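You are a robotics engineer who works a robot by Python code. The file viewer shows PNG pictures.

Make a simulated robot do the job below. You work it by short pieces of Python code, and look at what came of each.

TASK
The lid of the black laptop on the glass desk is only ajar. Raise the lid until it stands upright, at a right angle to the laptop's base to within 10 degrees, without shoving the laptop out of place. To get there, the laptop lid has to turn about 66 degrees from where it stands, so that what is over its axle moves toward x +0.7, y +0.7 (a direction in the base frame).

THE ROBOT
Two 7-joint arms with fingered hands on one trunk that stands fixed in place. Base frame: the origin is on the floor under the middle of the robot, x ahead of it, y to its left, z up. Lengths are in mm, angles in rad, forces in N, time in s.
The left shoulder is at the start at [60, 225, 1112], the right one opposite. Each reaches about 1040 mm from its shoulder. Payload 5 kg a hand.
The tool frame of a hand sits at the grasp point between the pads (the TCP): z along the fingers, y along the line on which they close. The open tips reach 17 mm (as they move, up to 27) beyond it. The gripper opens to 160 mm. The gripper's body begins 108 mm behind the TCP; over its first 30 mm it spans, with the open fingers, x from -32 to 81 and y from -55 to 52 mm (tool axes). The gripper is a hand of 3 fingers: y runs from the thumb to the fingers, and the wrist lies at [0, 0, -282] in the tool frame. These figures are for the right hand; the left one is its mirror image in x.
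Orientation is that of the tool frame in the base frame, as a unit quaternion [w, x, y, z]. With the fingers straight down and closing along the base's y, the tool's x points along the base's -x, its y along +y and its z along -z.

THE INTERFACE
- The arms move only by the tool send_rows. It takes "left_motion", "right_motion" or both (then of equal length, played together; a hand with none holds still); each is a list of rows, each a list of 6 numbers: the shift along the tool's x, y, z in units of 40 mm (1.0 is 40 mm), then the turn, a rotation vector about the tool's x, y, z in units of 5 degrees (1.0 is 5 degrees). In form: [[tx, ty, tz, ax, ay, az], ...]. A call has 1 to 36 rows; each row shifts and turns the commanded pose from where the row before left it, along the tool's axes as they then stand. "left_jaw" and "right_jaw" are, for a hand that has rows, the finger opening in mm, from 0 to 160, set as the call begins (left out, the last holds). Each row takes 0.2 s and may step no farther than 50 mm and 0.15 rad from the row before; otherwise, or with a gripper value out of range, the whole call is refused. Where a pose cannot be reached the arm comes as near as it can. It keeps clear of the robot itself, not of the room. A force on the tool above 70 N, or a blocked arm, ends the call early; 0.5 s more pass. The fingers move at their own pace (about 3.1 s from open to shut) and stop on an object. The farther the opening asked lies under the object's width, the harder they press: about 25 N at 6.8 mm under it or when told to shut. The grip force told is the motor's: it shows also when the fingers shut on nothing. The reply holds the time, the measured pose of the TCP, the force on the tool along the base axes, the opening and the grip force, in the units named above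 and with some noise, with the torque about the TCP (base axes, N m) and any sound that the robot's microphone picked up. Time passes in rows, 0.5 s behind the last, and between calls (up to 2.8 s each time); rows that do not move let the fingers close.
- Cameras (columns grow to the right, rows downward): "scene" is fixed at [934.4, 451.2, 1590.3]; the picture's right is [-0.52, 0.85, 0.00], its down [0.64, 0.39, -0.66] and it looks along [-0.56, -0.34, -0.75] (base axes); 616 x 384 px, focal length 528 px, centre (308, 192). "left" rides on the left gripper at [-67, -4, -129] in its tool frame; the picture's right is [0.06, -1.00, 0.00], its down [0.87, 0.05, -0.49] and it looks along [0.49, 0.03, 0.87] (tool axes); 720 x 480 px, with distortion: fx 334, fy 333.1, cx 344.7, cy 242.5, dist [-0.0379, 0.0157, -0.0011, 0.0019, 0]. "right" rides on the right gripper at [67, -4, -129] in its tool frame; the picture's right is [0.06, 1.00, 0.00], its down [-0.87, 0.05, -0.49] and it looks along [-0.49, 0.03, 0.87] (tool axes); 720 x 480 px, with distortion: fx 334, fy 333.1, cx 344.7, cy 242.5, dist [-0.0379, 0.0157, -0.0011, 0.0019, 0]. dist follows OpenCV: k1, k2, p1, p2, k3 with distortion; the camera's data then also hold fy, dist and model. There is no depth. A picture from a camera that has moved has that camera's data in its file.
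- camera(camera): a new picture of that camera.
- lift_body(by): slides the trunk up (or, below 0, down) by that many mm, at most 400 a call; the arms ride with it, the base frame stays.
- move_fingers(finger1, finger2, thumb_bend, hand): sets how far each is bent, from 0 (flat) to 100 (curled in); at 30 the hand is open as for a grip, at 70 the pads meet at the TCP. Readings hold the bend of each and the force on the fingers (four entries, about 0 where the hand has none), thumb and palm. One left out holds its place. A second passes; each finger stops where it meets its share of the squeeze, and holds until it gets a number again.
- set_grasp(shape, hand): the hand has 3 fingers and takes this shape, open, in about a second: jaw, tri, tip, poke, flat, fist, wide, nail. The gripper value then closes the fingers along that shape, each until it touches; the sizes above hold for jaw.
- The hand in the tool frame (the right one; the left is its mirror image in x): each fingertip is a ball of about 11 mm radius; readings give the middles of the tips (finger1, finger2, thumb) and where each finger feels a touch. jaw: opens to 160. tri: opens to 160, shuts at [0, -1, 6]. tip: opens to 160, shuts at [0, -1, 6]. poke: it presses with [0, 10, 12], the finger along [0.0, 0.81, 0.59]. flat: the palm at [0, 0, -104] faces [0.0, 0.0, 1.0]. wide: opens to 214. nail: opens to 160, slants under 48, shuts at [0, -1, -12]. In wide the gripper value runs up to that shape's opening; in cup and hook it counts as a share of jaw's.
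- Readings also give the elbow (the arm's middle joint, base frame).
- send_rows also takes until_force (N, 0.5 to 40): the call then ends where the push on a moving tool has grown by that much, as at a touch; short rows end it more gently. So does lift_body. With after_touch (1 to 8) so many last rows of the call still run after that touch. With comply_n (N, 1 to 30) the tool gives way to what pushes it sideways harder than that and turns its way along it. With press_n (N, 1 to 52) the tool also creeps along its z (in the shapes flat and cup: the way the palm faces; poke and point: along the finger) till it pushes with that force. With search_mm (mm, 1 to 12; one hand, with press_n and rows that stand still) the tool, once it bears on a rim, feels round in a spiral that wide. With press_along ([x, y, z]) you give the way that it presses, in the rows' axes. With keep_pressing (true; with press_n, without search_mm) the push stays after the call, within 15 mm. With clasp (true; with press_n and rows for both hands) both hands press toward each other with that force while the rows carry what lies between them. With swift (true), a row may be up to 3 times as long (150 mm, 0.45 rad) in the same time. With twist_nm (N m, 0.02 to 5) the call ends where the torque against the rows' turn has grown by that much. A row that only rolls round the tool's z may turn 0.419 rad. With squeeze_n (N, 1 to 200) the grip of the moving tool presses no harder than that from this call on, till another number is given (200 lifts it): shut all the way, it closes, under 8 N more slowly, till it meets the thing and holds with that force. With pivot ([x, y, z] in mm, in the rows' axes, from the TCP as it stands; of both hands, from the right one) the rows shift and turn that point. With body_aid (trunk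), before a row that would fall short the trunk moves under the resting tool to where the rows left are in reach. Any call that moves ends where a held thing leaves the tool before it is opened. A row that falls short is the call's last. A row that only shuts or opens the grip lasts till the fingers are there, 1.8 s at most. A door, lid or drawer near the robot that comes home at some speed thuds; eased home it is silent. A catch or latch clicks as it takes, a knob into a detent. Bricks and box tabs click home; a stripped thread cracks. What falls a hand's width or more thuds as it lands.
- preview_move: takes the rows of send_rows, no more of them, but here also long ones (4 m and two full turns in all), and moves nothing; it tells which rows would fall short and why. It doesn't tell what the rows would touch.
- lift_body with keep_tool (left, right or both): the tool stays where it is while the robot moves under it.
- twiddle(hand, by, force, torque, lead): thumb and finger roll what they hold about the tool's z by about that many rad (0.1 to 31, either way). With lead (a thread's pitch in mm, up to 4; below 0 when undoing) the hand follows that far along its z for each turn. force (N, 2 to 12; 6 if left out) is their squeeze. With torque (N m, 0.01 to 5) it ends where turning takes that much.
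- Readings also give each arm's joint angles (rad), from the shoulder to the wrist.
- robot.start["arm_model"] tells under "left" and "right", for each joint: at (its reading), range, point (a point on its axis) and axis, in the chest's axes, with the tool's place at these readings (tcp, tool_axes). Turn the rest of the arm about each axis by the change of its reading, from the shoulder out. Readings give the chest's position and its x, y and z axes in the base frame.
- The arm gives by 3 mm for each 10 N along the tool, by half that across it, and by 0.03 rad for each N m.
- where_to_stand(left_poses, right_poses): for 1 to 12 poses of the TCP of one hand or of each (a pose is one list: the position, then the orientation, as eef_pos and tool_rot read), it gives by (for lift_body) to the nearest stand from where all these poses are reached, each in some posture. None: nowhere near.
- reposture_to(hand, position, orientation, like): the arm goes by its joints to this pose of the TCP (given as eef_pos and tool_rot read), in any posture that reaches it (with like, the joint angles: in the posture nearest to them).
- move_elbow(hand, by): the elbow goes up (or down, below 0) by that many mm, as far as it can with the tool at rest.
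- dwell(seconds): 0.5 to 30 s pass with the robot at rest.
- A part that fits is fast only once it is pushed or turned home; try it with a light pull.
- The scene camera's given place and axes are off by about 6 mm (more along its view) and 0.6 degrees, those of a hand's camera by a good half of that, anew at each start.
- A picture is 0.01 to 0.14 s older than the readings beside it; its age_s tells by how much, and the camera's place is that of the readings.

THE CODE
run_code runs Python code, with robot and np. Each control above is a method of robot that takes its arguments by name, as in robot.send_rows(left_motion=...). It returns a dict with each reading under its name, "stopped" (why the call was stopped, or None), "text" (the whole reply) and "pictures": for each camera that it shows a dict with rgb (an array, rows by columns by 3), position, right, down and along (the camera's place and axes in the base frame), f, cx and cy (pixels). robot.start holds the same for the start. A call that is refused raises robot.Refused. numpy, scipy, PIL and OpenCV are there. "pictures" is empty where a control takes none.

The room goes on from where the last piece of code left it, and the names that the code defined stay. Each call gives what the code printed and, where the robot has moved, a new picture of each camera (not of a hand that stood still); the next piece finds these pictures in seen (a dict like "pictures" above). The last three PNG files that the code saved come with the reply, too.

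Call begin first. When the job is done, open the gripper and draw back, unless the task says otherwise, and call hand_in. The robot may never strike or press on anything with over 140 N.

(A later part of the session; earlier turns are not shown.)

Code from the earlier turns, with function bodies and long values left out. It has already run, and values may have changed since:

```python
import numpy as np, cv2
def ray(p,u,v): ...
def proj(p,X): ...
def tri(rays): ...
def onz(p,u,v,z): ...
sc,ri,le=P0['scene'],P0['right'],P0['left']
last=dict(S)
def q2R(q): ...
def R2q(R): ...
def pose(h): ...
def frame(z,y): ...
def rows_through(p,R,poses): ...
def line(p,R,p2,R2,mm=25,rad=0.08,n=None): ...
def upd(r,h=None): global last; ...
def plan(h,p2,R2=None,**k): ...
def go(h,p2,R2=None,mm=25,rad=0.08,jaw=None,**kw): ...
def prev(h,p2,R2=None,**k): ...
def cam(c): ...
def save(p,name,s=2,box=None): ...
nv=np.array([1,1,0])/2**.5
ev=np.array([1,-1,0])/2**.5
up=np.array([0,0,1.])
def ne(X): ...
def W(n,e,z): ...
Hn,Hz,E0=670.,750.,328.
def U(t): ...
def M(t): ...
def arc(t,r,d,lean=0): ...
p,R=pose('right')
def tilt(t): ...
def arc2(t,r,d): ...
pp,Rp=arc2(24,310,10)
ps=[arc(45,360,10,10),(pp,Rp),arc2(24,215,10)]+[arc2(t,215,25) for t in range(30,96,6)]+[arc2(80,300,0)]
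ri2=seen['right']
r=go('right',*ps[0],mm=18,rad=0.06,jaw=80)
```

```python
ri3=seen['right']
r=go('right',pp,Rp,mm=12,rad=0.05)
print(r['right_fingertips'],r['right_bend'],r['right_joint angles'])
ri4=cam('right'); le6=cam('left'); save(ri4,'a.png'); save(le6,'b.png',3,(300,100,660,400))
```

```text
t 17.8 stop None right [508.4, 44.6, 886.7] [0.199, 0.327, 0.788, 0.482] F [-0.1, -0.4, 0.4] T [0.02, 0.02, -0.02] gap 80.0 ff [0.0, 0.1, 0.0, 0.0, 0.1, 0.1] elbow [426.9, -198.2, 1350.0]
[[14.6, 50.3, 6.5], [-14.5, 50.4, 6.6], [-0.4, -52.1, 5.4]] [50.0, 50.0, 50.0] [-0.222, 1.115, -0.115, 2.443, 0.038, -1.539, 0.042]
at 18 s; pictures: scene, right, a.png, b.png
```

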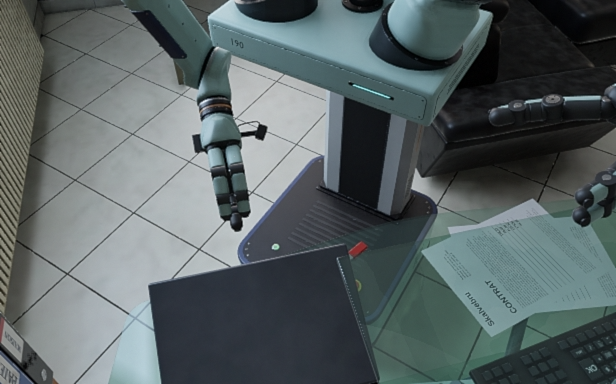

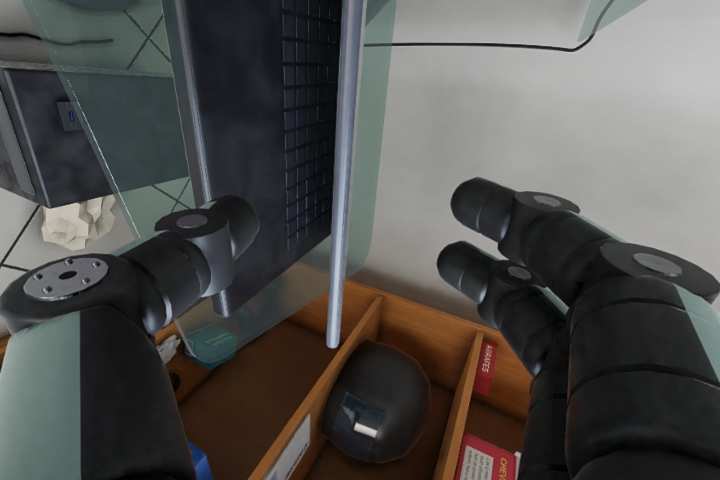

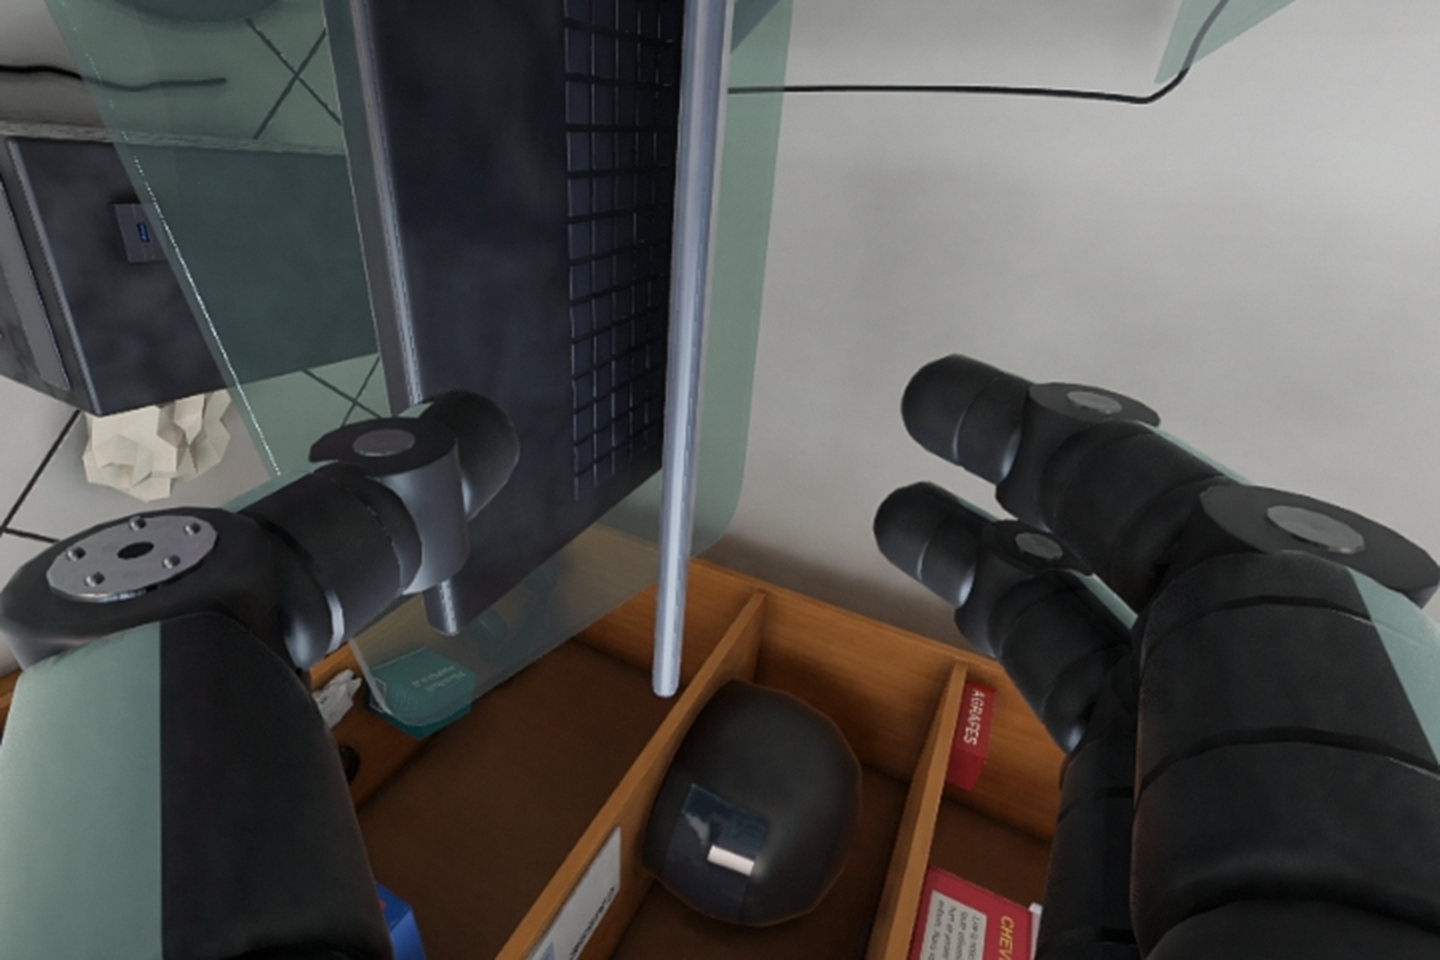

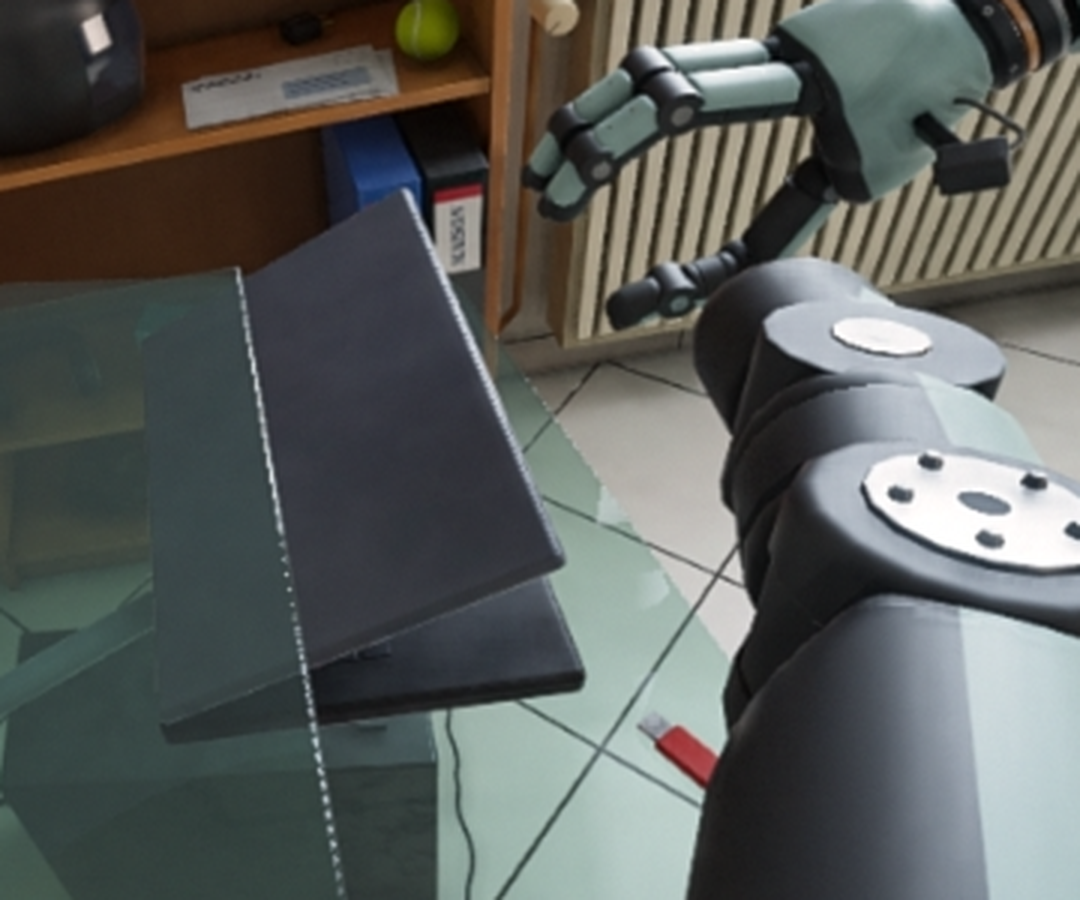

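```python
for nm,rs in [('lid FR',[ray(ri,366,231),ray(ri2,363,210),ray(ri3,282,291),ray(ri4,332,348)]),
 ('base FR',[ray(ri,355,193),ray(ri2,354,178),ray(ri4,226,317)]),
 ('lid BR',[ray(ri,435,283),ray(ri2,428,262),ray(ri3,379,219)]),
 ('lid FL',[ray(ri,607.5,47.5),ray(ri2,568,48),ray(le6,488,287)]),
 ('lid BL',[ray(ri,618,166),ray(ri2,587,154),ray(le6,354,341)]),
 ('base FL',[ray(ri,545,36.5),ray(ri2,519,39),ray(le6,494,324)])]:
    X,res=tri(rs);print(nm,X,ne(X),res)
def one(p,u,v,e):
    o,d=ray(p,u,v);return ne(o+d*(e-o@ev)/(d@ev))
for uv in [(342,0),(364,0),(334,150),(351,150),(327,340),(339,340)]:
    o,d=ray(ri4,*uv); X=o+d*(465-o@nv)/(d@nv); print(uv,ne(X))
print('rtips',[ne(pose('right')[0]+pose('right')[1]@np.array(t)) for t in last['right_fingertips']])
print(proj(le6,[pose('right')[0]+pose('right')[1]@np.array(t) for t in last['right_fingertips']])*3-[900,300])
```

```text
lid FR [673.3 -15.1 849.1] [465.4 486.8 849.1] [2.9, 3.1, 1.9, 4.5]
base FR [657.8 -27.3 743.6] [445.8 484.5 743.6] [2.0, 2.5, 4.3]
lid BR [816.  133.5 766. ] [671.4 482.6 766. ] [1.7, 2.3, 0.7]
lid FL [434.7 225.1 850.3] [466.5 148.2 850.3] [2.0, 1.4, 3.1]
lid BL [581.4 372.7 759. ] [674.7 147.6 759. ] [2.4, 3.1, 5.5]
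base FL [422.3 208.2 745. ] [445.8 151.4 745. ] [0.7, 0.9, 1.5]
(342, 0) [465.  236.8 839.3]
(364, 0) [465.  236.8 852.1]
(334, 150) [465.  316.8 838.9]
(351, 150) [465.  314.8 851. ]
(327, 340) [465.  485.6 840.6]
(339, 340) [465.  479.4 852.4]
rtips [array([419.8, 313.4, 928.5]), array([419.9, 342.5, 928.5]), array([372.1, 328.3, 837.9])]
[[558.3 208.2]
 [540.7 180.6]
 [621.2 311.8]]
at 18 s; pictures: none, as the robot has not moved
```

```python
Hn,Hz,E0=670.,748.,322.
TH=np.array([-0.4,-52.1,5.4])
def thumb_pose(t,r,d,tl=None):
    tl=tilt(t) if tl is None else tl
    R=frame(-U(tl),M(tl)); return W(Hn,E0,Hz)+r*U(t)+d*M(t)-R@TH,R
def state():
    p,R=pose('right');X=ne(p+R@np.array(last['right_fingertips'][2]))
    a,b=Hn-X[0],X[2]-Hz; rr=np.hypot(a,b); th=np.degrees(np.arctan2(b,a)+np.arcsin(11/rr))
    F=np.array(last['right_wrist_force'])
    print('thumb',X,'r',round(rr,1),'lid angle if touching',round(th,1),'F normal/radial/e',round(F@M(th),1),round(F@U(th),1),round(F@ev,1),last.get('right_touch'))
    return th
r=go('right',*thumb_pose(24,260,-26),mm=10);state()
r=go('right',*thumb_pose(24,203,-26),mm=5,until_force=4);state()
save(cam('left'),'b.png',3,(300,100,660,400))
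```

```text
t 19.4 stop None right [539.6, 85.0, 878.6] [0.203, 0.326, 0.786, 0.485] F [0.8, 0.1, -0.2] T [0.02, 0.0, 0.03] gap 80.0 ff [0.0, 0.0, 0.0, 0.0, 0.0, 0.1] elbow [428.3, -169.9, 1346.1]
thumb [423.2 321.9 829.6] r 260.0 lid angle if touching 20.7 F normal/radial/e 0.0 -0.7 0.5 None
t 22.3 stop None right [576.3, 121.5, 855.1] [0.2, 0.327, 0.787, 0.483] F [0.5, -0.5, -1.0] T [-0.01, -0.01, 0.03] gap 80.0 ff [0.0, 0.0, 0.1, 0.1, 0.1, 0.0] elbow [429.2, -143.4, 1325.0]
thumb [474.6 321.9 806.2] r 203.9 lid angle if touching 19.7 F normal/radial/e -0.9 -0.3 0.7 None
at 22 s; pictures: scene, right, b.png
```

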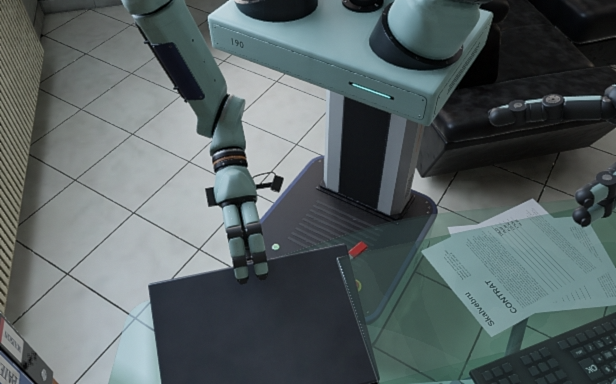

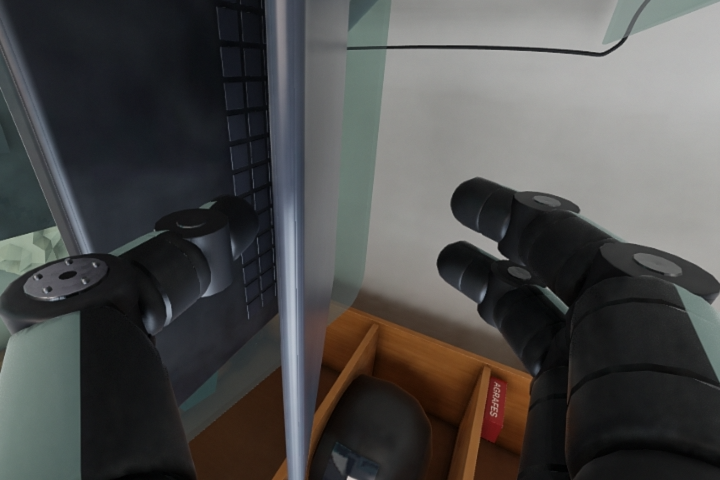

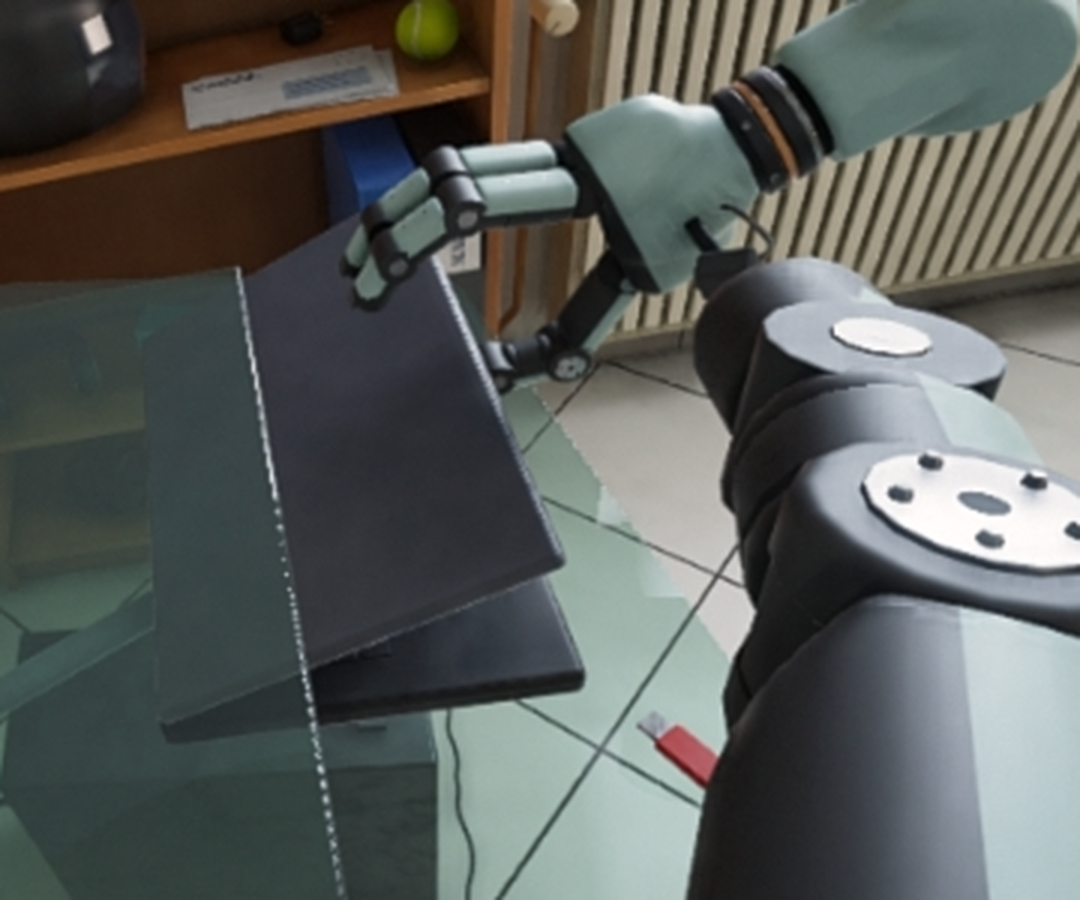

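```python
def sweep(t0,t1,step=1.0,r=205,**kw):
    p,R=pose('right')
    n=int(np.ceil(abs(t1-t0)/step))
    ps=[thumb_pose(t,r,-11) for t in np.linspace(t0,t1,n+1)[1:]]
    rows=rows_through(p,R,ps)
    return upd(robot.send_rows(right_motion=rows,**kw),'right')
r=sweep(19.7,32,until_force=14);state()
r=upd(robot.dwell(seconds=0.6),'right');state()
le7=cam('left');save(le7,'b.png',3,(300,100,660,400))
```

```text
t 25.2 stop None right [588.6, 133.8, 893.5] [0.188, 0.33, 0.804, 0.457] F [-1.0, -2.1, -4.4] T [-0.04, 0.01, 0.02] gap 79.2 ff [0.0, 0.0, 0.0, 0.0, 4.4, 0.0] elbow [403.9, -132.1, 1379.6]
thumb [488.7 322.  846.8] r 206.4 lid angle if touching 31.7 F normal/radial/e -4.9 -0.4 0.8 [None, None, [-1.0, -40.1, 4.0]]
t 25.8 stop None right [588.5, 133.7, 893.6] [0.188, 0.33, 0.804, 0.457] F [-0.2, -1.8, -3.8] T [-0.02, -0.03, 0.04] gap 79.3 ff [0.0, 0.0, 0.0, 0.0, 4.0, 0.0] elbow [403.9, -132.1, 1379.6]
thumb [488.6 322.  846.9] r 206.6 lid angle if touching 31.7 F normal/radial/e -4.0 -0.8 1.1 [None, None, [-0.2, -41.4, 5.4]]
at 26 s; pictures: scene, right, b.png
```

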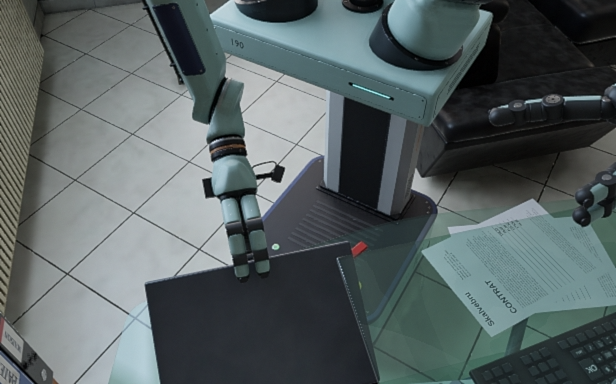

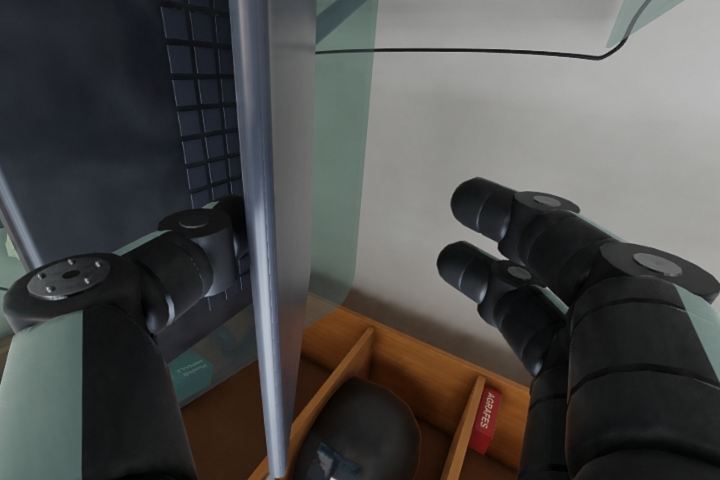

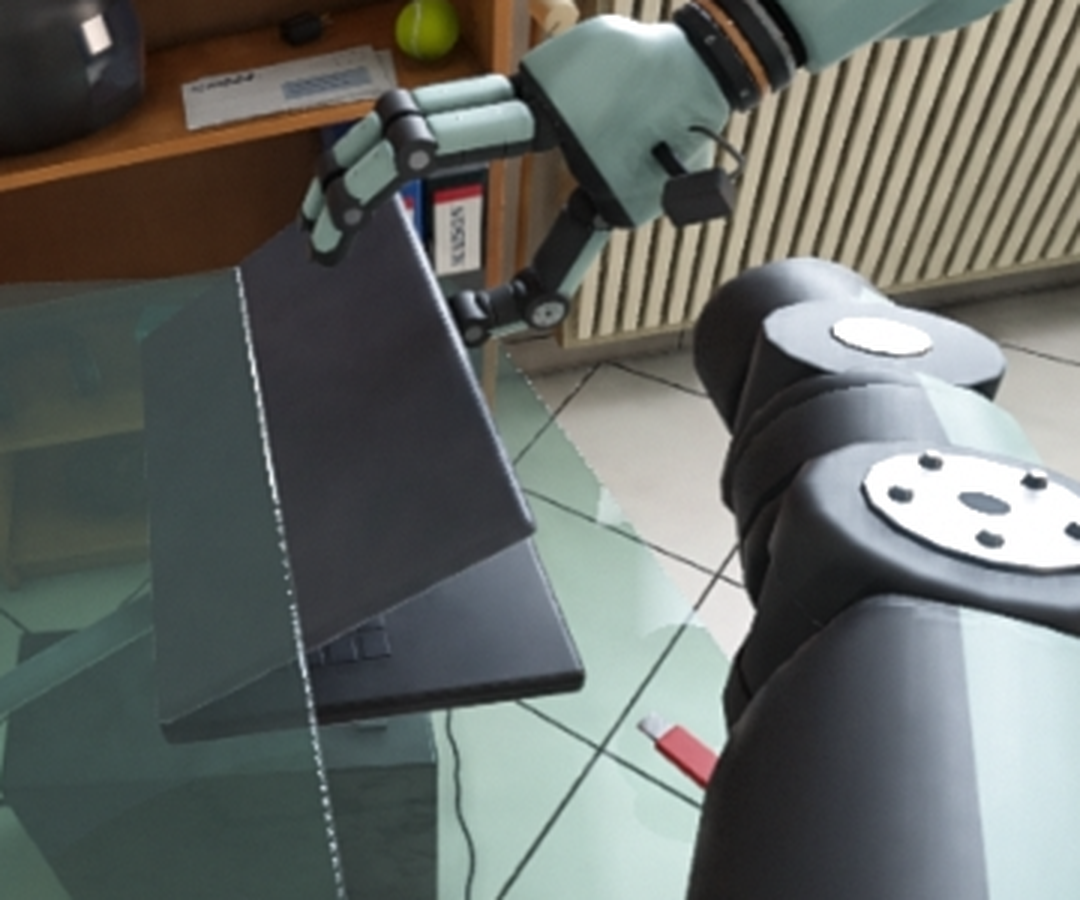

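```python
r=sweep(32,46,until_force=7);t=state()
if not r['stopped']:
    r=sweep(46,60,until_force=7);t=state()
le8=cam('left');save(le8,'b.png',3,(300,100,660,400))
```

```text
t 29.1 stop None right [614.5, 158.2, 931.9] [0.169, 0.343, 0.829, 0.409] F [-2.3, -2.0, -4.0] T [-0.06, 0.01, 0.0] gap 79.8 ff [0.0, 0.0, 0.0, 0.0, 3.7, 0.0] elbow [369.1, -119.7, 1427.2]
thumb [518.2 322.1 888.1] r 206.6 lid angle if touching 45.8 F normal/radial/e -5.0 -0.7 -0.2 [None, None, [0.5, -42.5, 7.7]]
t 32.4 stop None right [643.6, 190.8, 962.0] [0.151, 0.352, 0.85, 0.362] F [-1.1, -2.2, -2.7] T [-0.02, -0.02, -0.01] gap 79.4 ff [0.0, 0.0, 0.0, 0.0, 3.7, 0.1] elbow [349.3, -107.4, 1440.2]
thumb [557.2 319.6 921.6] r 207.0 lid angle if touching 60.0 F normal/radial/e -3.4 -1.2 0.8 [None, None, [-0.1, -41.5, 6.8]]
at 32 s; pictures: scene, right, b.png
```

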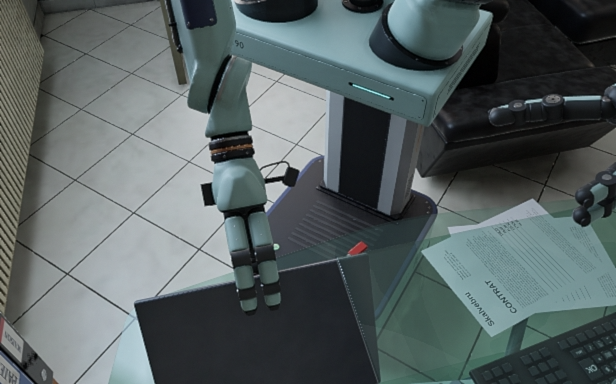

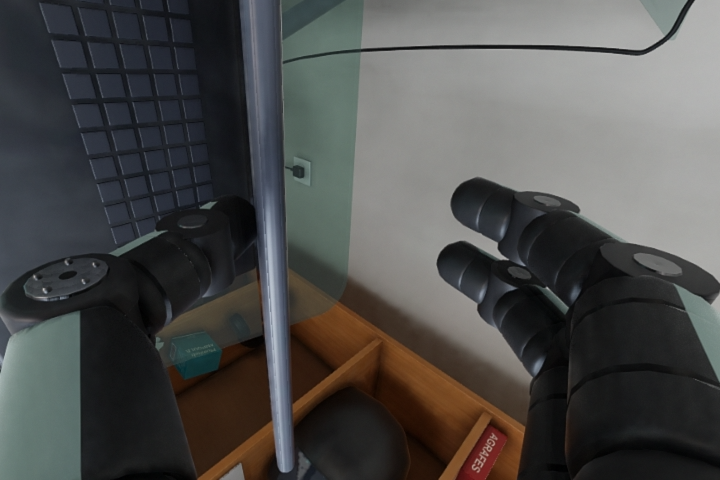

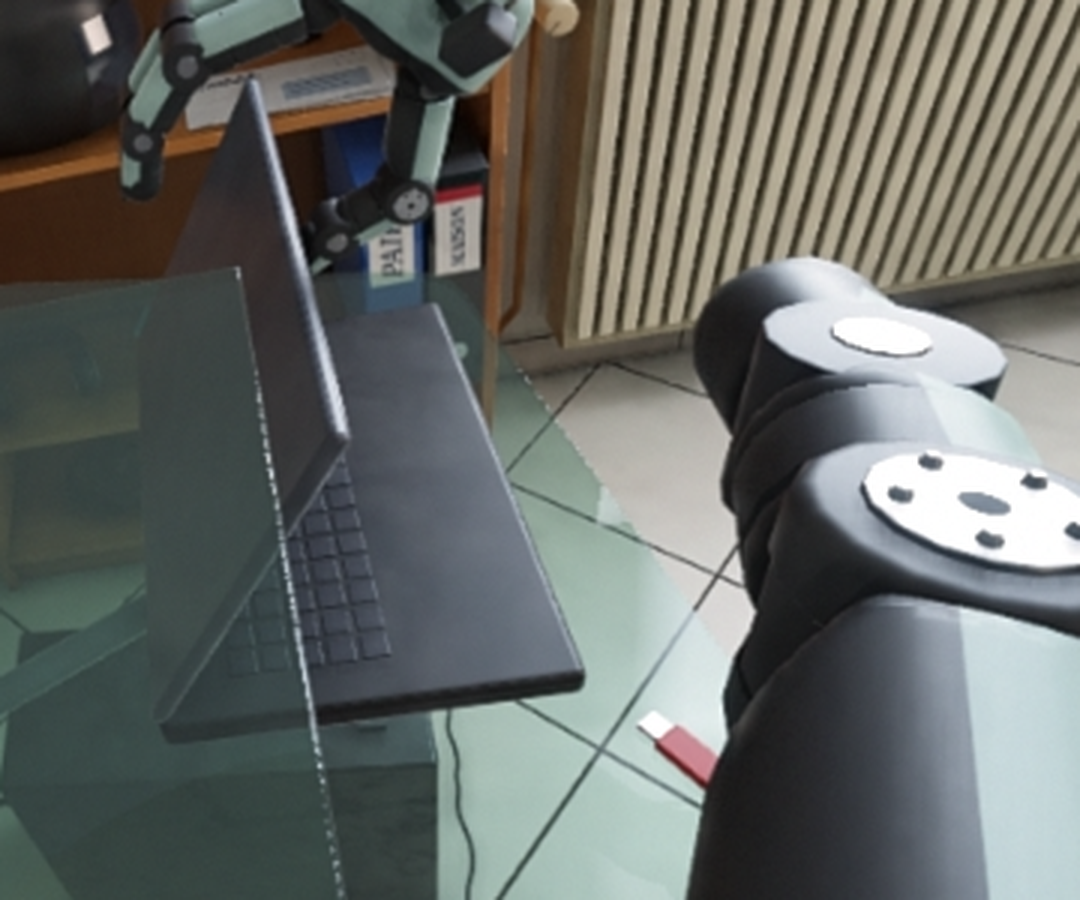

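```python
r=sweep(60,78,until_force=4);t=state()
le9=cam('left');save(le9,'b.png',3,(300,100,660,400))
for nm,p,uv in [('24',le6,(488,287)),('32',le7,(300+533/3,100+527/3)),('60',le8,(300+343/3,100+438/3))]:
    print(nm,one(p,*uv,150))
```

```text
t 36.5 stop None right [691.4, 236.2, 983.1] [0.121, 0.365, 0.874, 0.296] F [-2.2, -1.5, -0.9] T [-0.02, 0.03, -0.02] gap 79.7 ff [0.0, 0.0, 0.0, 0.0, 3.0, 0.1] elbow [355.8, -76.2, 1418.2]
thumb [617.2 321.  948.2] r 207.1 lid angle if touching 78.3 F normal/radial/e -2.7 -0.3 -0.5 [None, None, [-0.6, -42.5, 9.2]]
24 [462.4 150.  845.4]
32 [478.4 150.  874.1]
60 [558.4 150.  948.8]
at 36 s; pictures: scene, right, b.png
```

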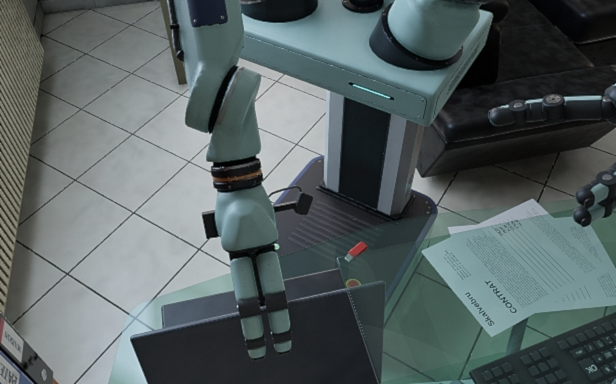

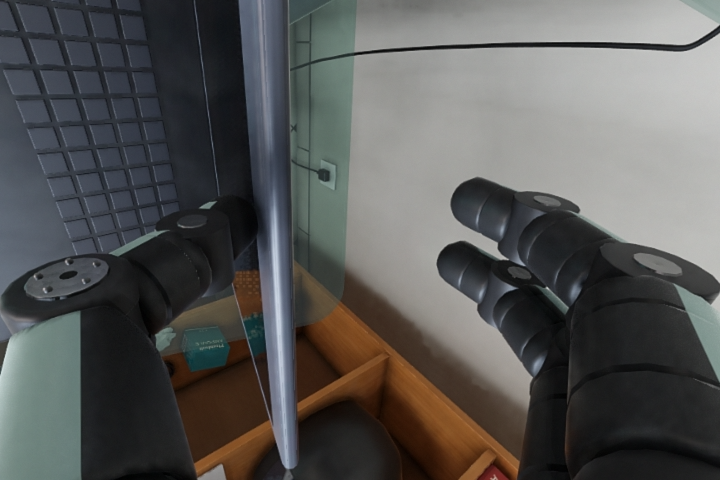

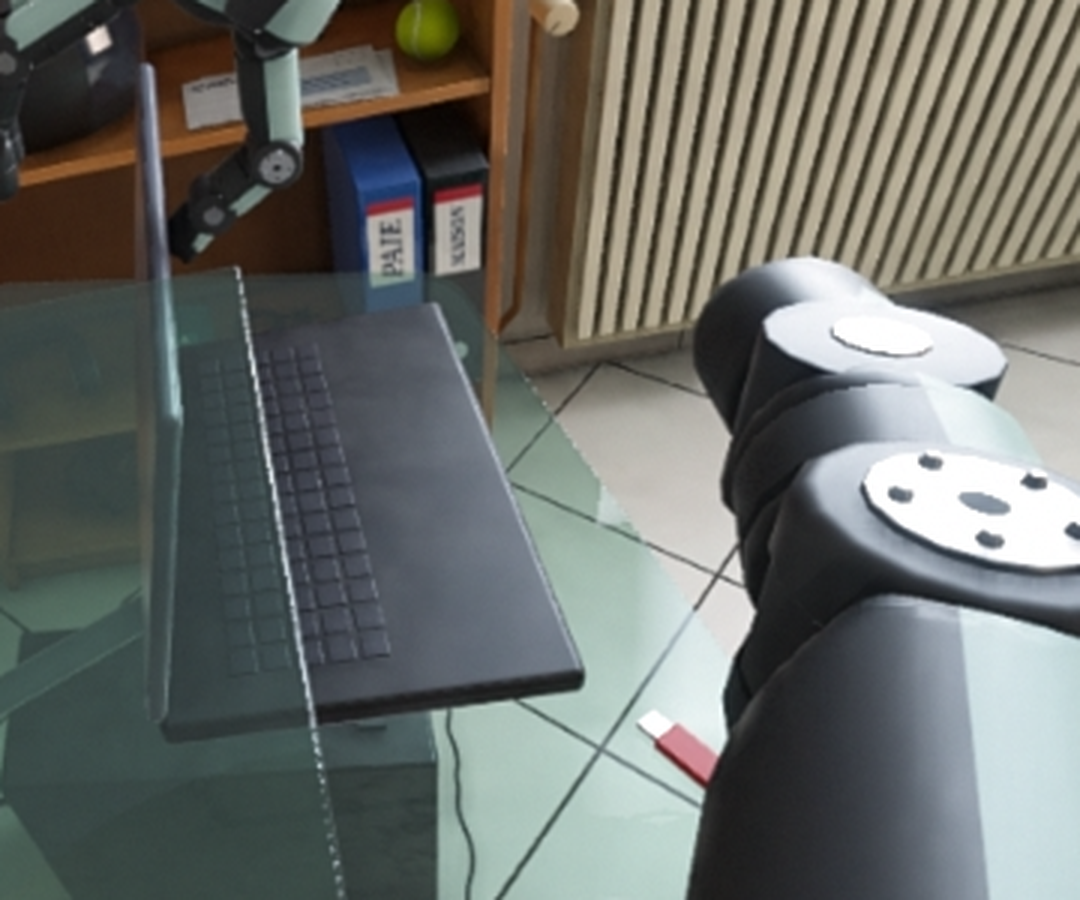

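```python
r=sweep(78,90,until_force=4);t=state()
if not r['stopped']:
    r=go('right',*thumb_pose(90,207,-30),mm=5);state()
le10=cam('left');save(le10,'b.png',3,(260,100,620,400))
```

```text
t 39.4 stop None right [721.5, 268.7, 985.0] [0.107, 0.367, 0.888, 0.256] F [-1.8, -1.9, -0.5] T [-0.05, 0.06, -0.03] gap 79.7 ff [0.0, 0.0, 0.0, 0.0, 2.6, 0.0] elbow [370.0, -42.0, 1375.7]
thumb [658.6 319.7 953.7] r 206.0 lid angle if touching 89.9 F normal/radial/e -2.6 -0.5 0.1 [None, None, [-0.1, -43.3, 9.9]]
t 40.6 stop None right [712.3, 253.6, 986.4] [0.105, 0.367, 0.888, 0.255] F [-0.1, 0.1, -0.8] T [0.01, 0.02, 0.01] gap 79.8 ff [0.1, 0.0, 0.1, 0.0, 0.0, 0.0] elbow [362.9, -55.3, 1390.5]
thumb [641.3 323.8 955.2] r 209.2 lid angle if touching 85.1 F normal/radial/e -0.1 -0.8 -0.1 [None, None, [-0.1, -43.3, 9.9]]
at 41 s; pictures: scene, right, b.png
```

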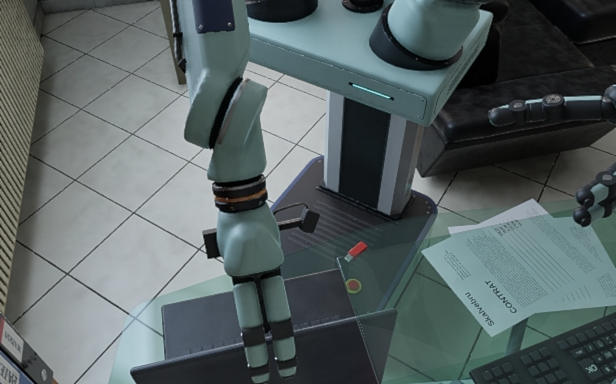

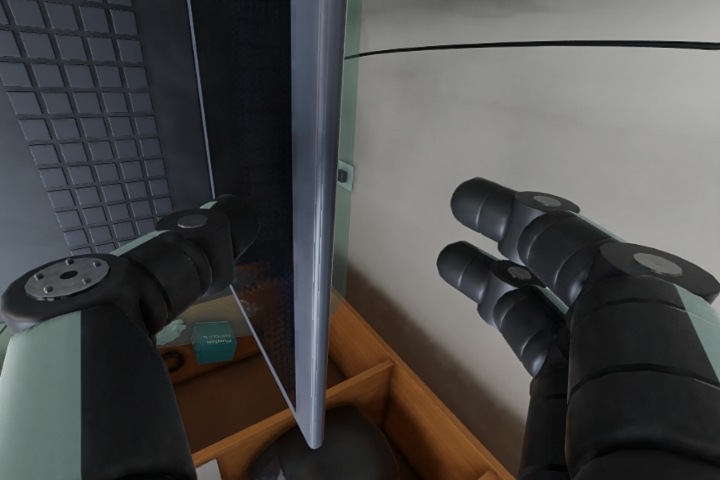

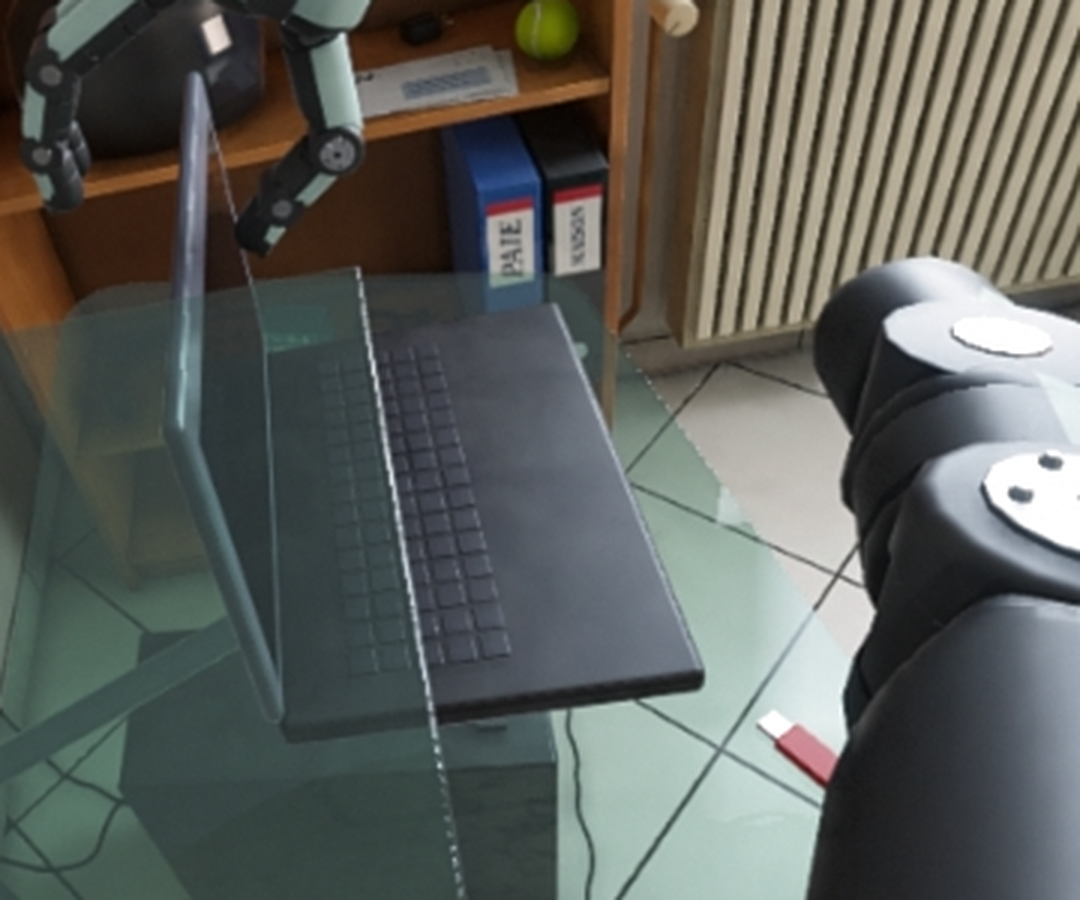

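```python
p,R=pose('right')
w1=p+up*70-nv*25+ev*10
prev('right',w1,R)
r=go('right',w1,R,mm=6,until_force=5);state()
if not r['stopped']:
    r=go('right',W(480,380,1110),R,mm=15,jaw=160)
r=upd(robot.dwell(seconds=3),'right')
le11=cam('left');ri5=cam('right');sc2=cam('scene')
save(le11,'b.png',3,(260,100,620,400));save(sc2,'a.png',2)
top=one(le11,260+178/3,100+432/3,150);bot=one(le11,260+274/3,100+718/3,150);fr=one(le11,494,324,150);bk=one(le11,260+287/3,100+724/3,150)
print(top,bot,fr,bk)
a=(top-bot)[[0,2]];b=(fr-bk)[[0,2]]
print('angle',np.degrees(np.arccos(a@b/np.linalg.norm(a)/np.linalg.norm(b))))
```

```text
every row is in reach
right fingertips at the last pose, as now bent (base frame): [[722.0, 272.0, 1078.0], [743.0, 251.0, 1078.0], [671.0, 200.0, 1025.0]]
t 44.0 stop None right [700.1, 228.5, 1055.2] [0.104, 0.368, 0.889, 0.254] F [-0.3, 0.5, 0.4] T [0.01, 0.02, 0.03] gap 79.8 ff [0.0, 0.0, 0.0, 0.0, 0.0, 0.0] elbow [346.4, -86.7, 1436.7]
thumb [ 614.8  332.9 1024.2] r 281.6 lid angle if touching 80.9 F normal/radial/e 0.2 0.4 -0.6 [None, None, [-0.1, -43.3, 9.9]]
t 47.0 stop None right [607.4, 71.0, 1110.9] [0.105, 0.367, 0.888, 0.255] F [-0.8, 0.0, 0.2] T [-0.02, 0.0, -0.03] gap 159.2 ff [0.0, 0.0, 0.0, 0.0, 0.1, 0.1] elbow [259.2, -215.3, 1537.6]
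t 50.0 stop None right [607.8, 71.4, 1110.6] [0.105, 0.367, 0.889, 0.253] F [1.1, 0.3, 0.6] T [0.0, -0.03, 0.01] gap 159.2 ff [0.0, 0.1, 0.0, 0.1, 0.0, 0.0] elbow [261.5, -219.6, 1539.2]
[670.5 150.  977.2] [675.  150.  754.4] [444.8 150.  745.7] [669.2 150.  746.4]
angle 89.03683198397336
at 50 s; pictures: scene, right, b.png, a.png
```

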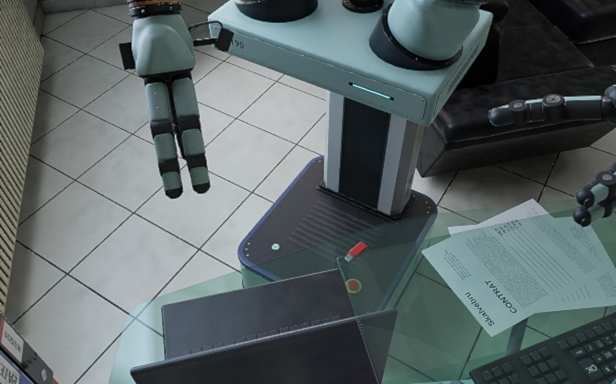

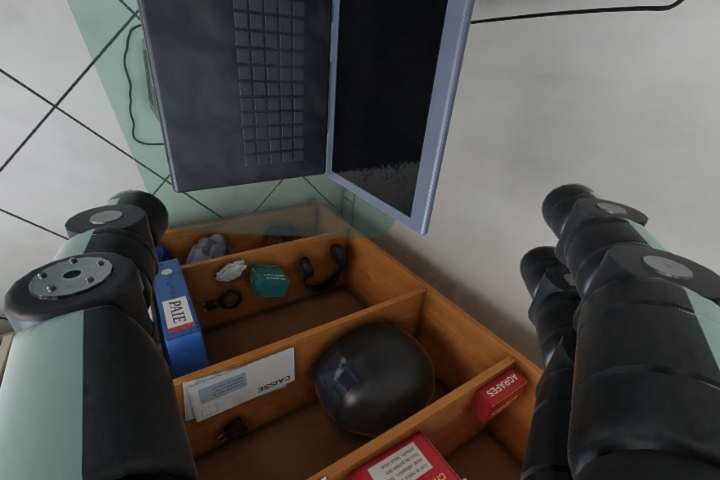

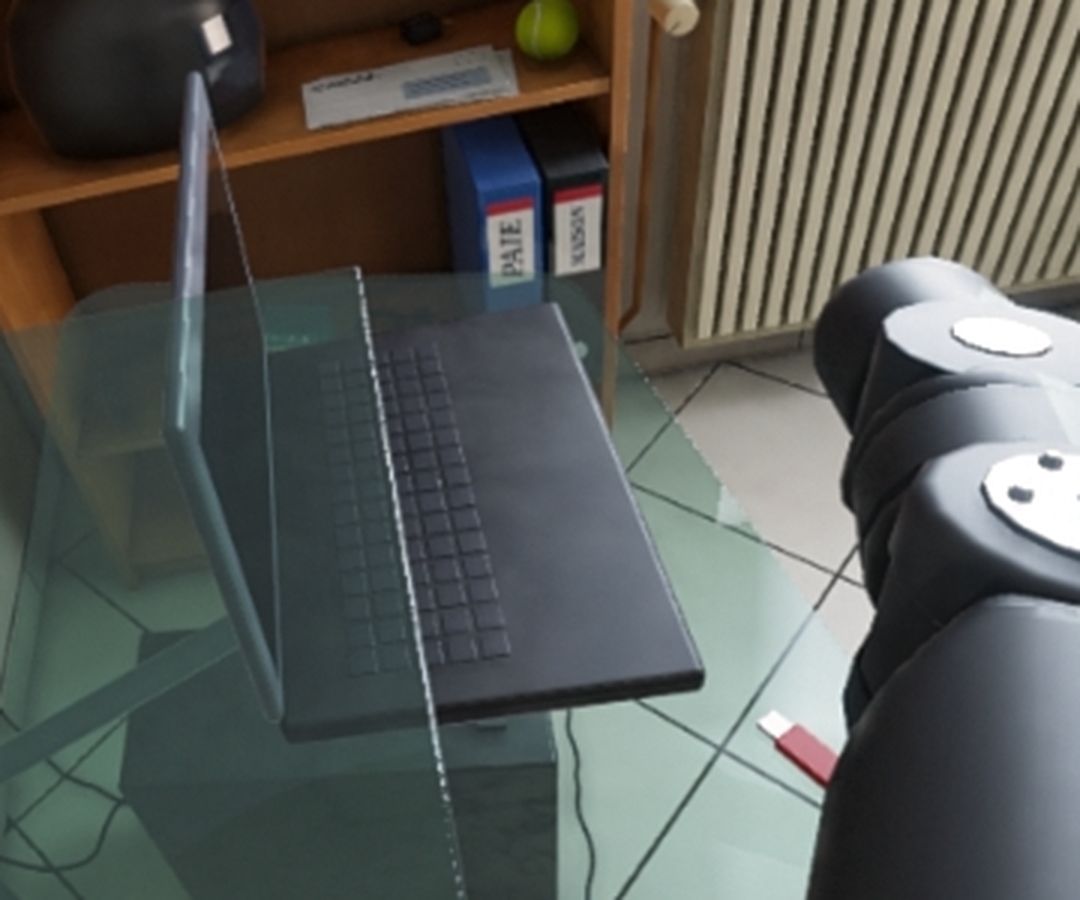

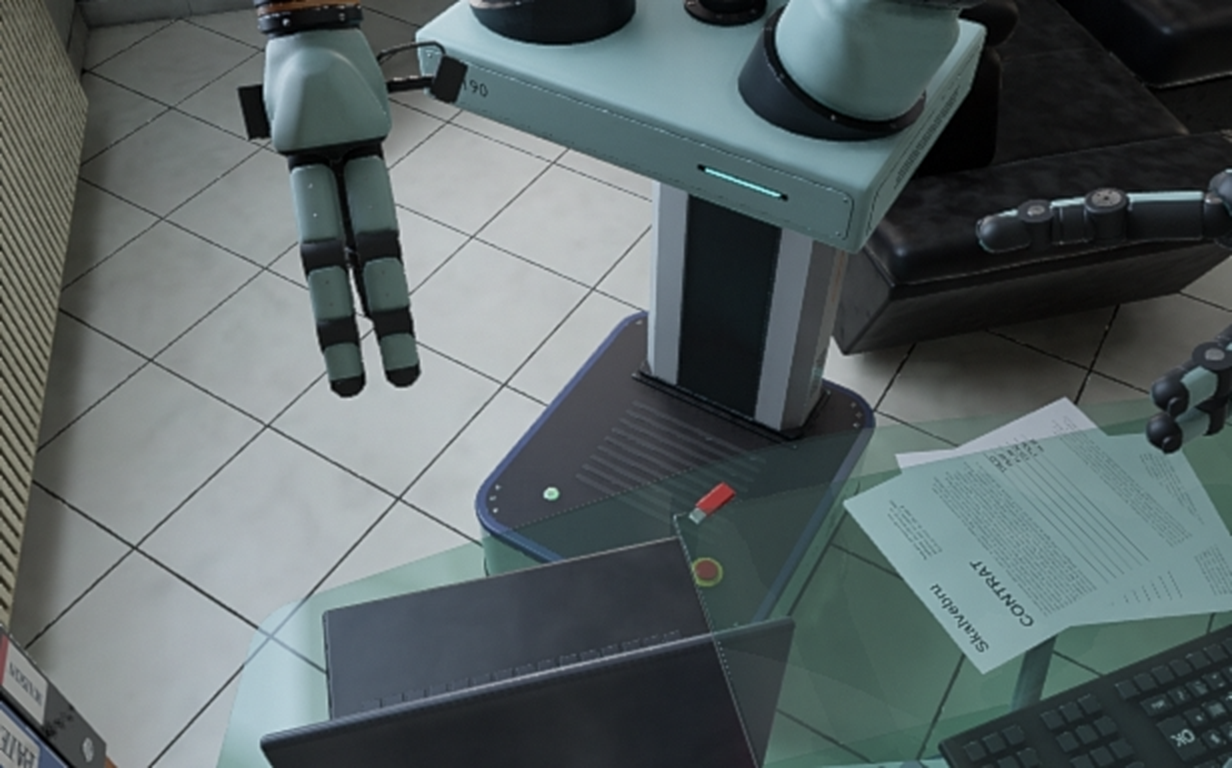

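Request:
hand_in()

```text
Handed in.
```

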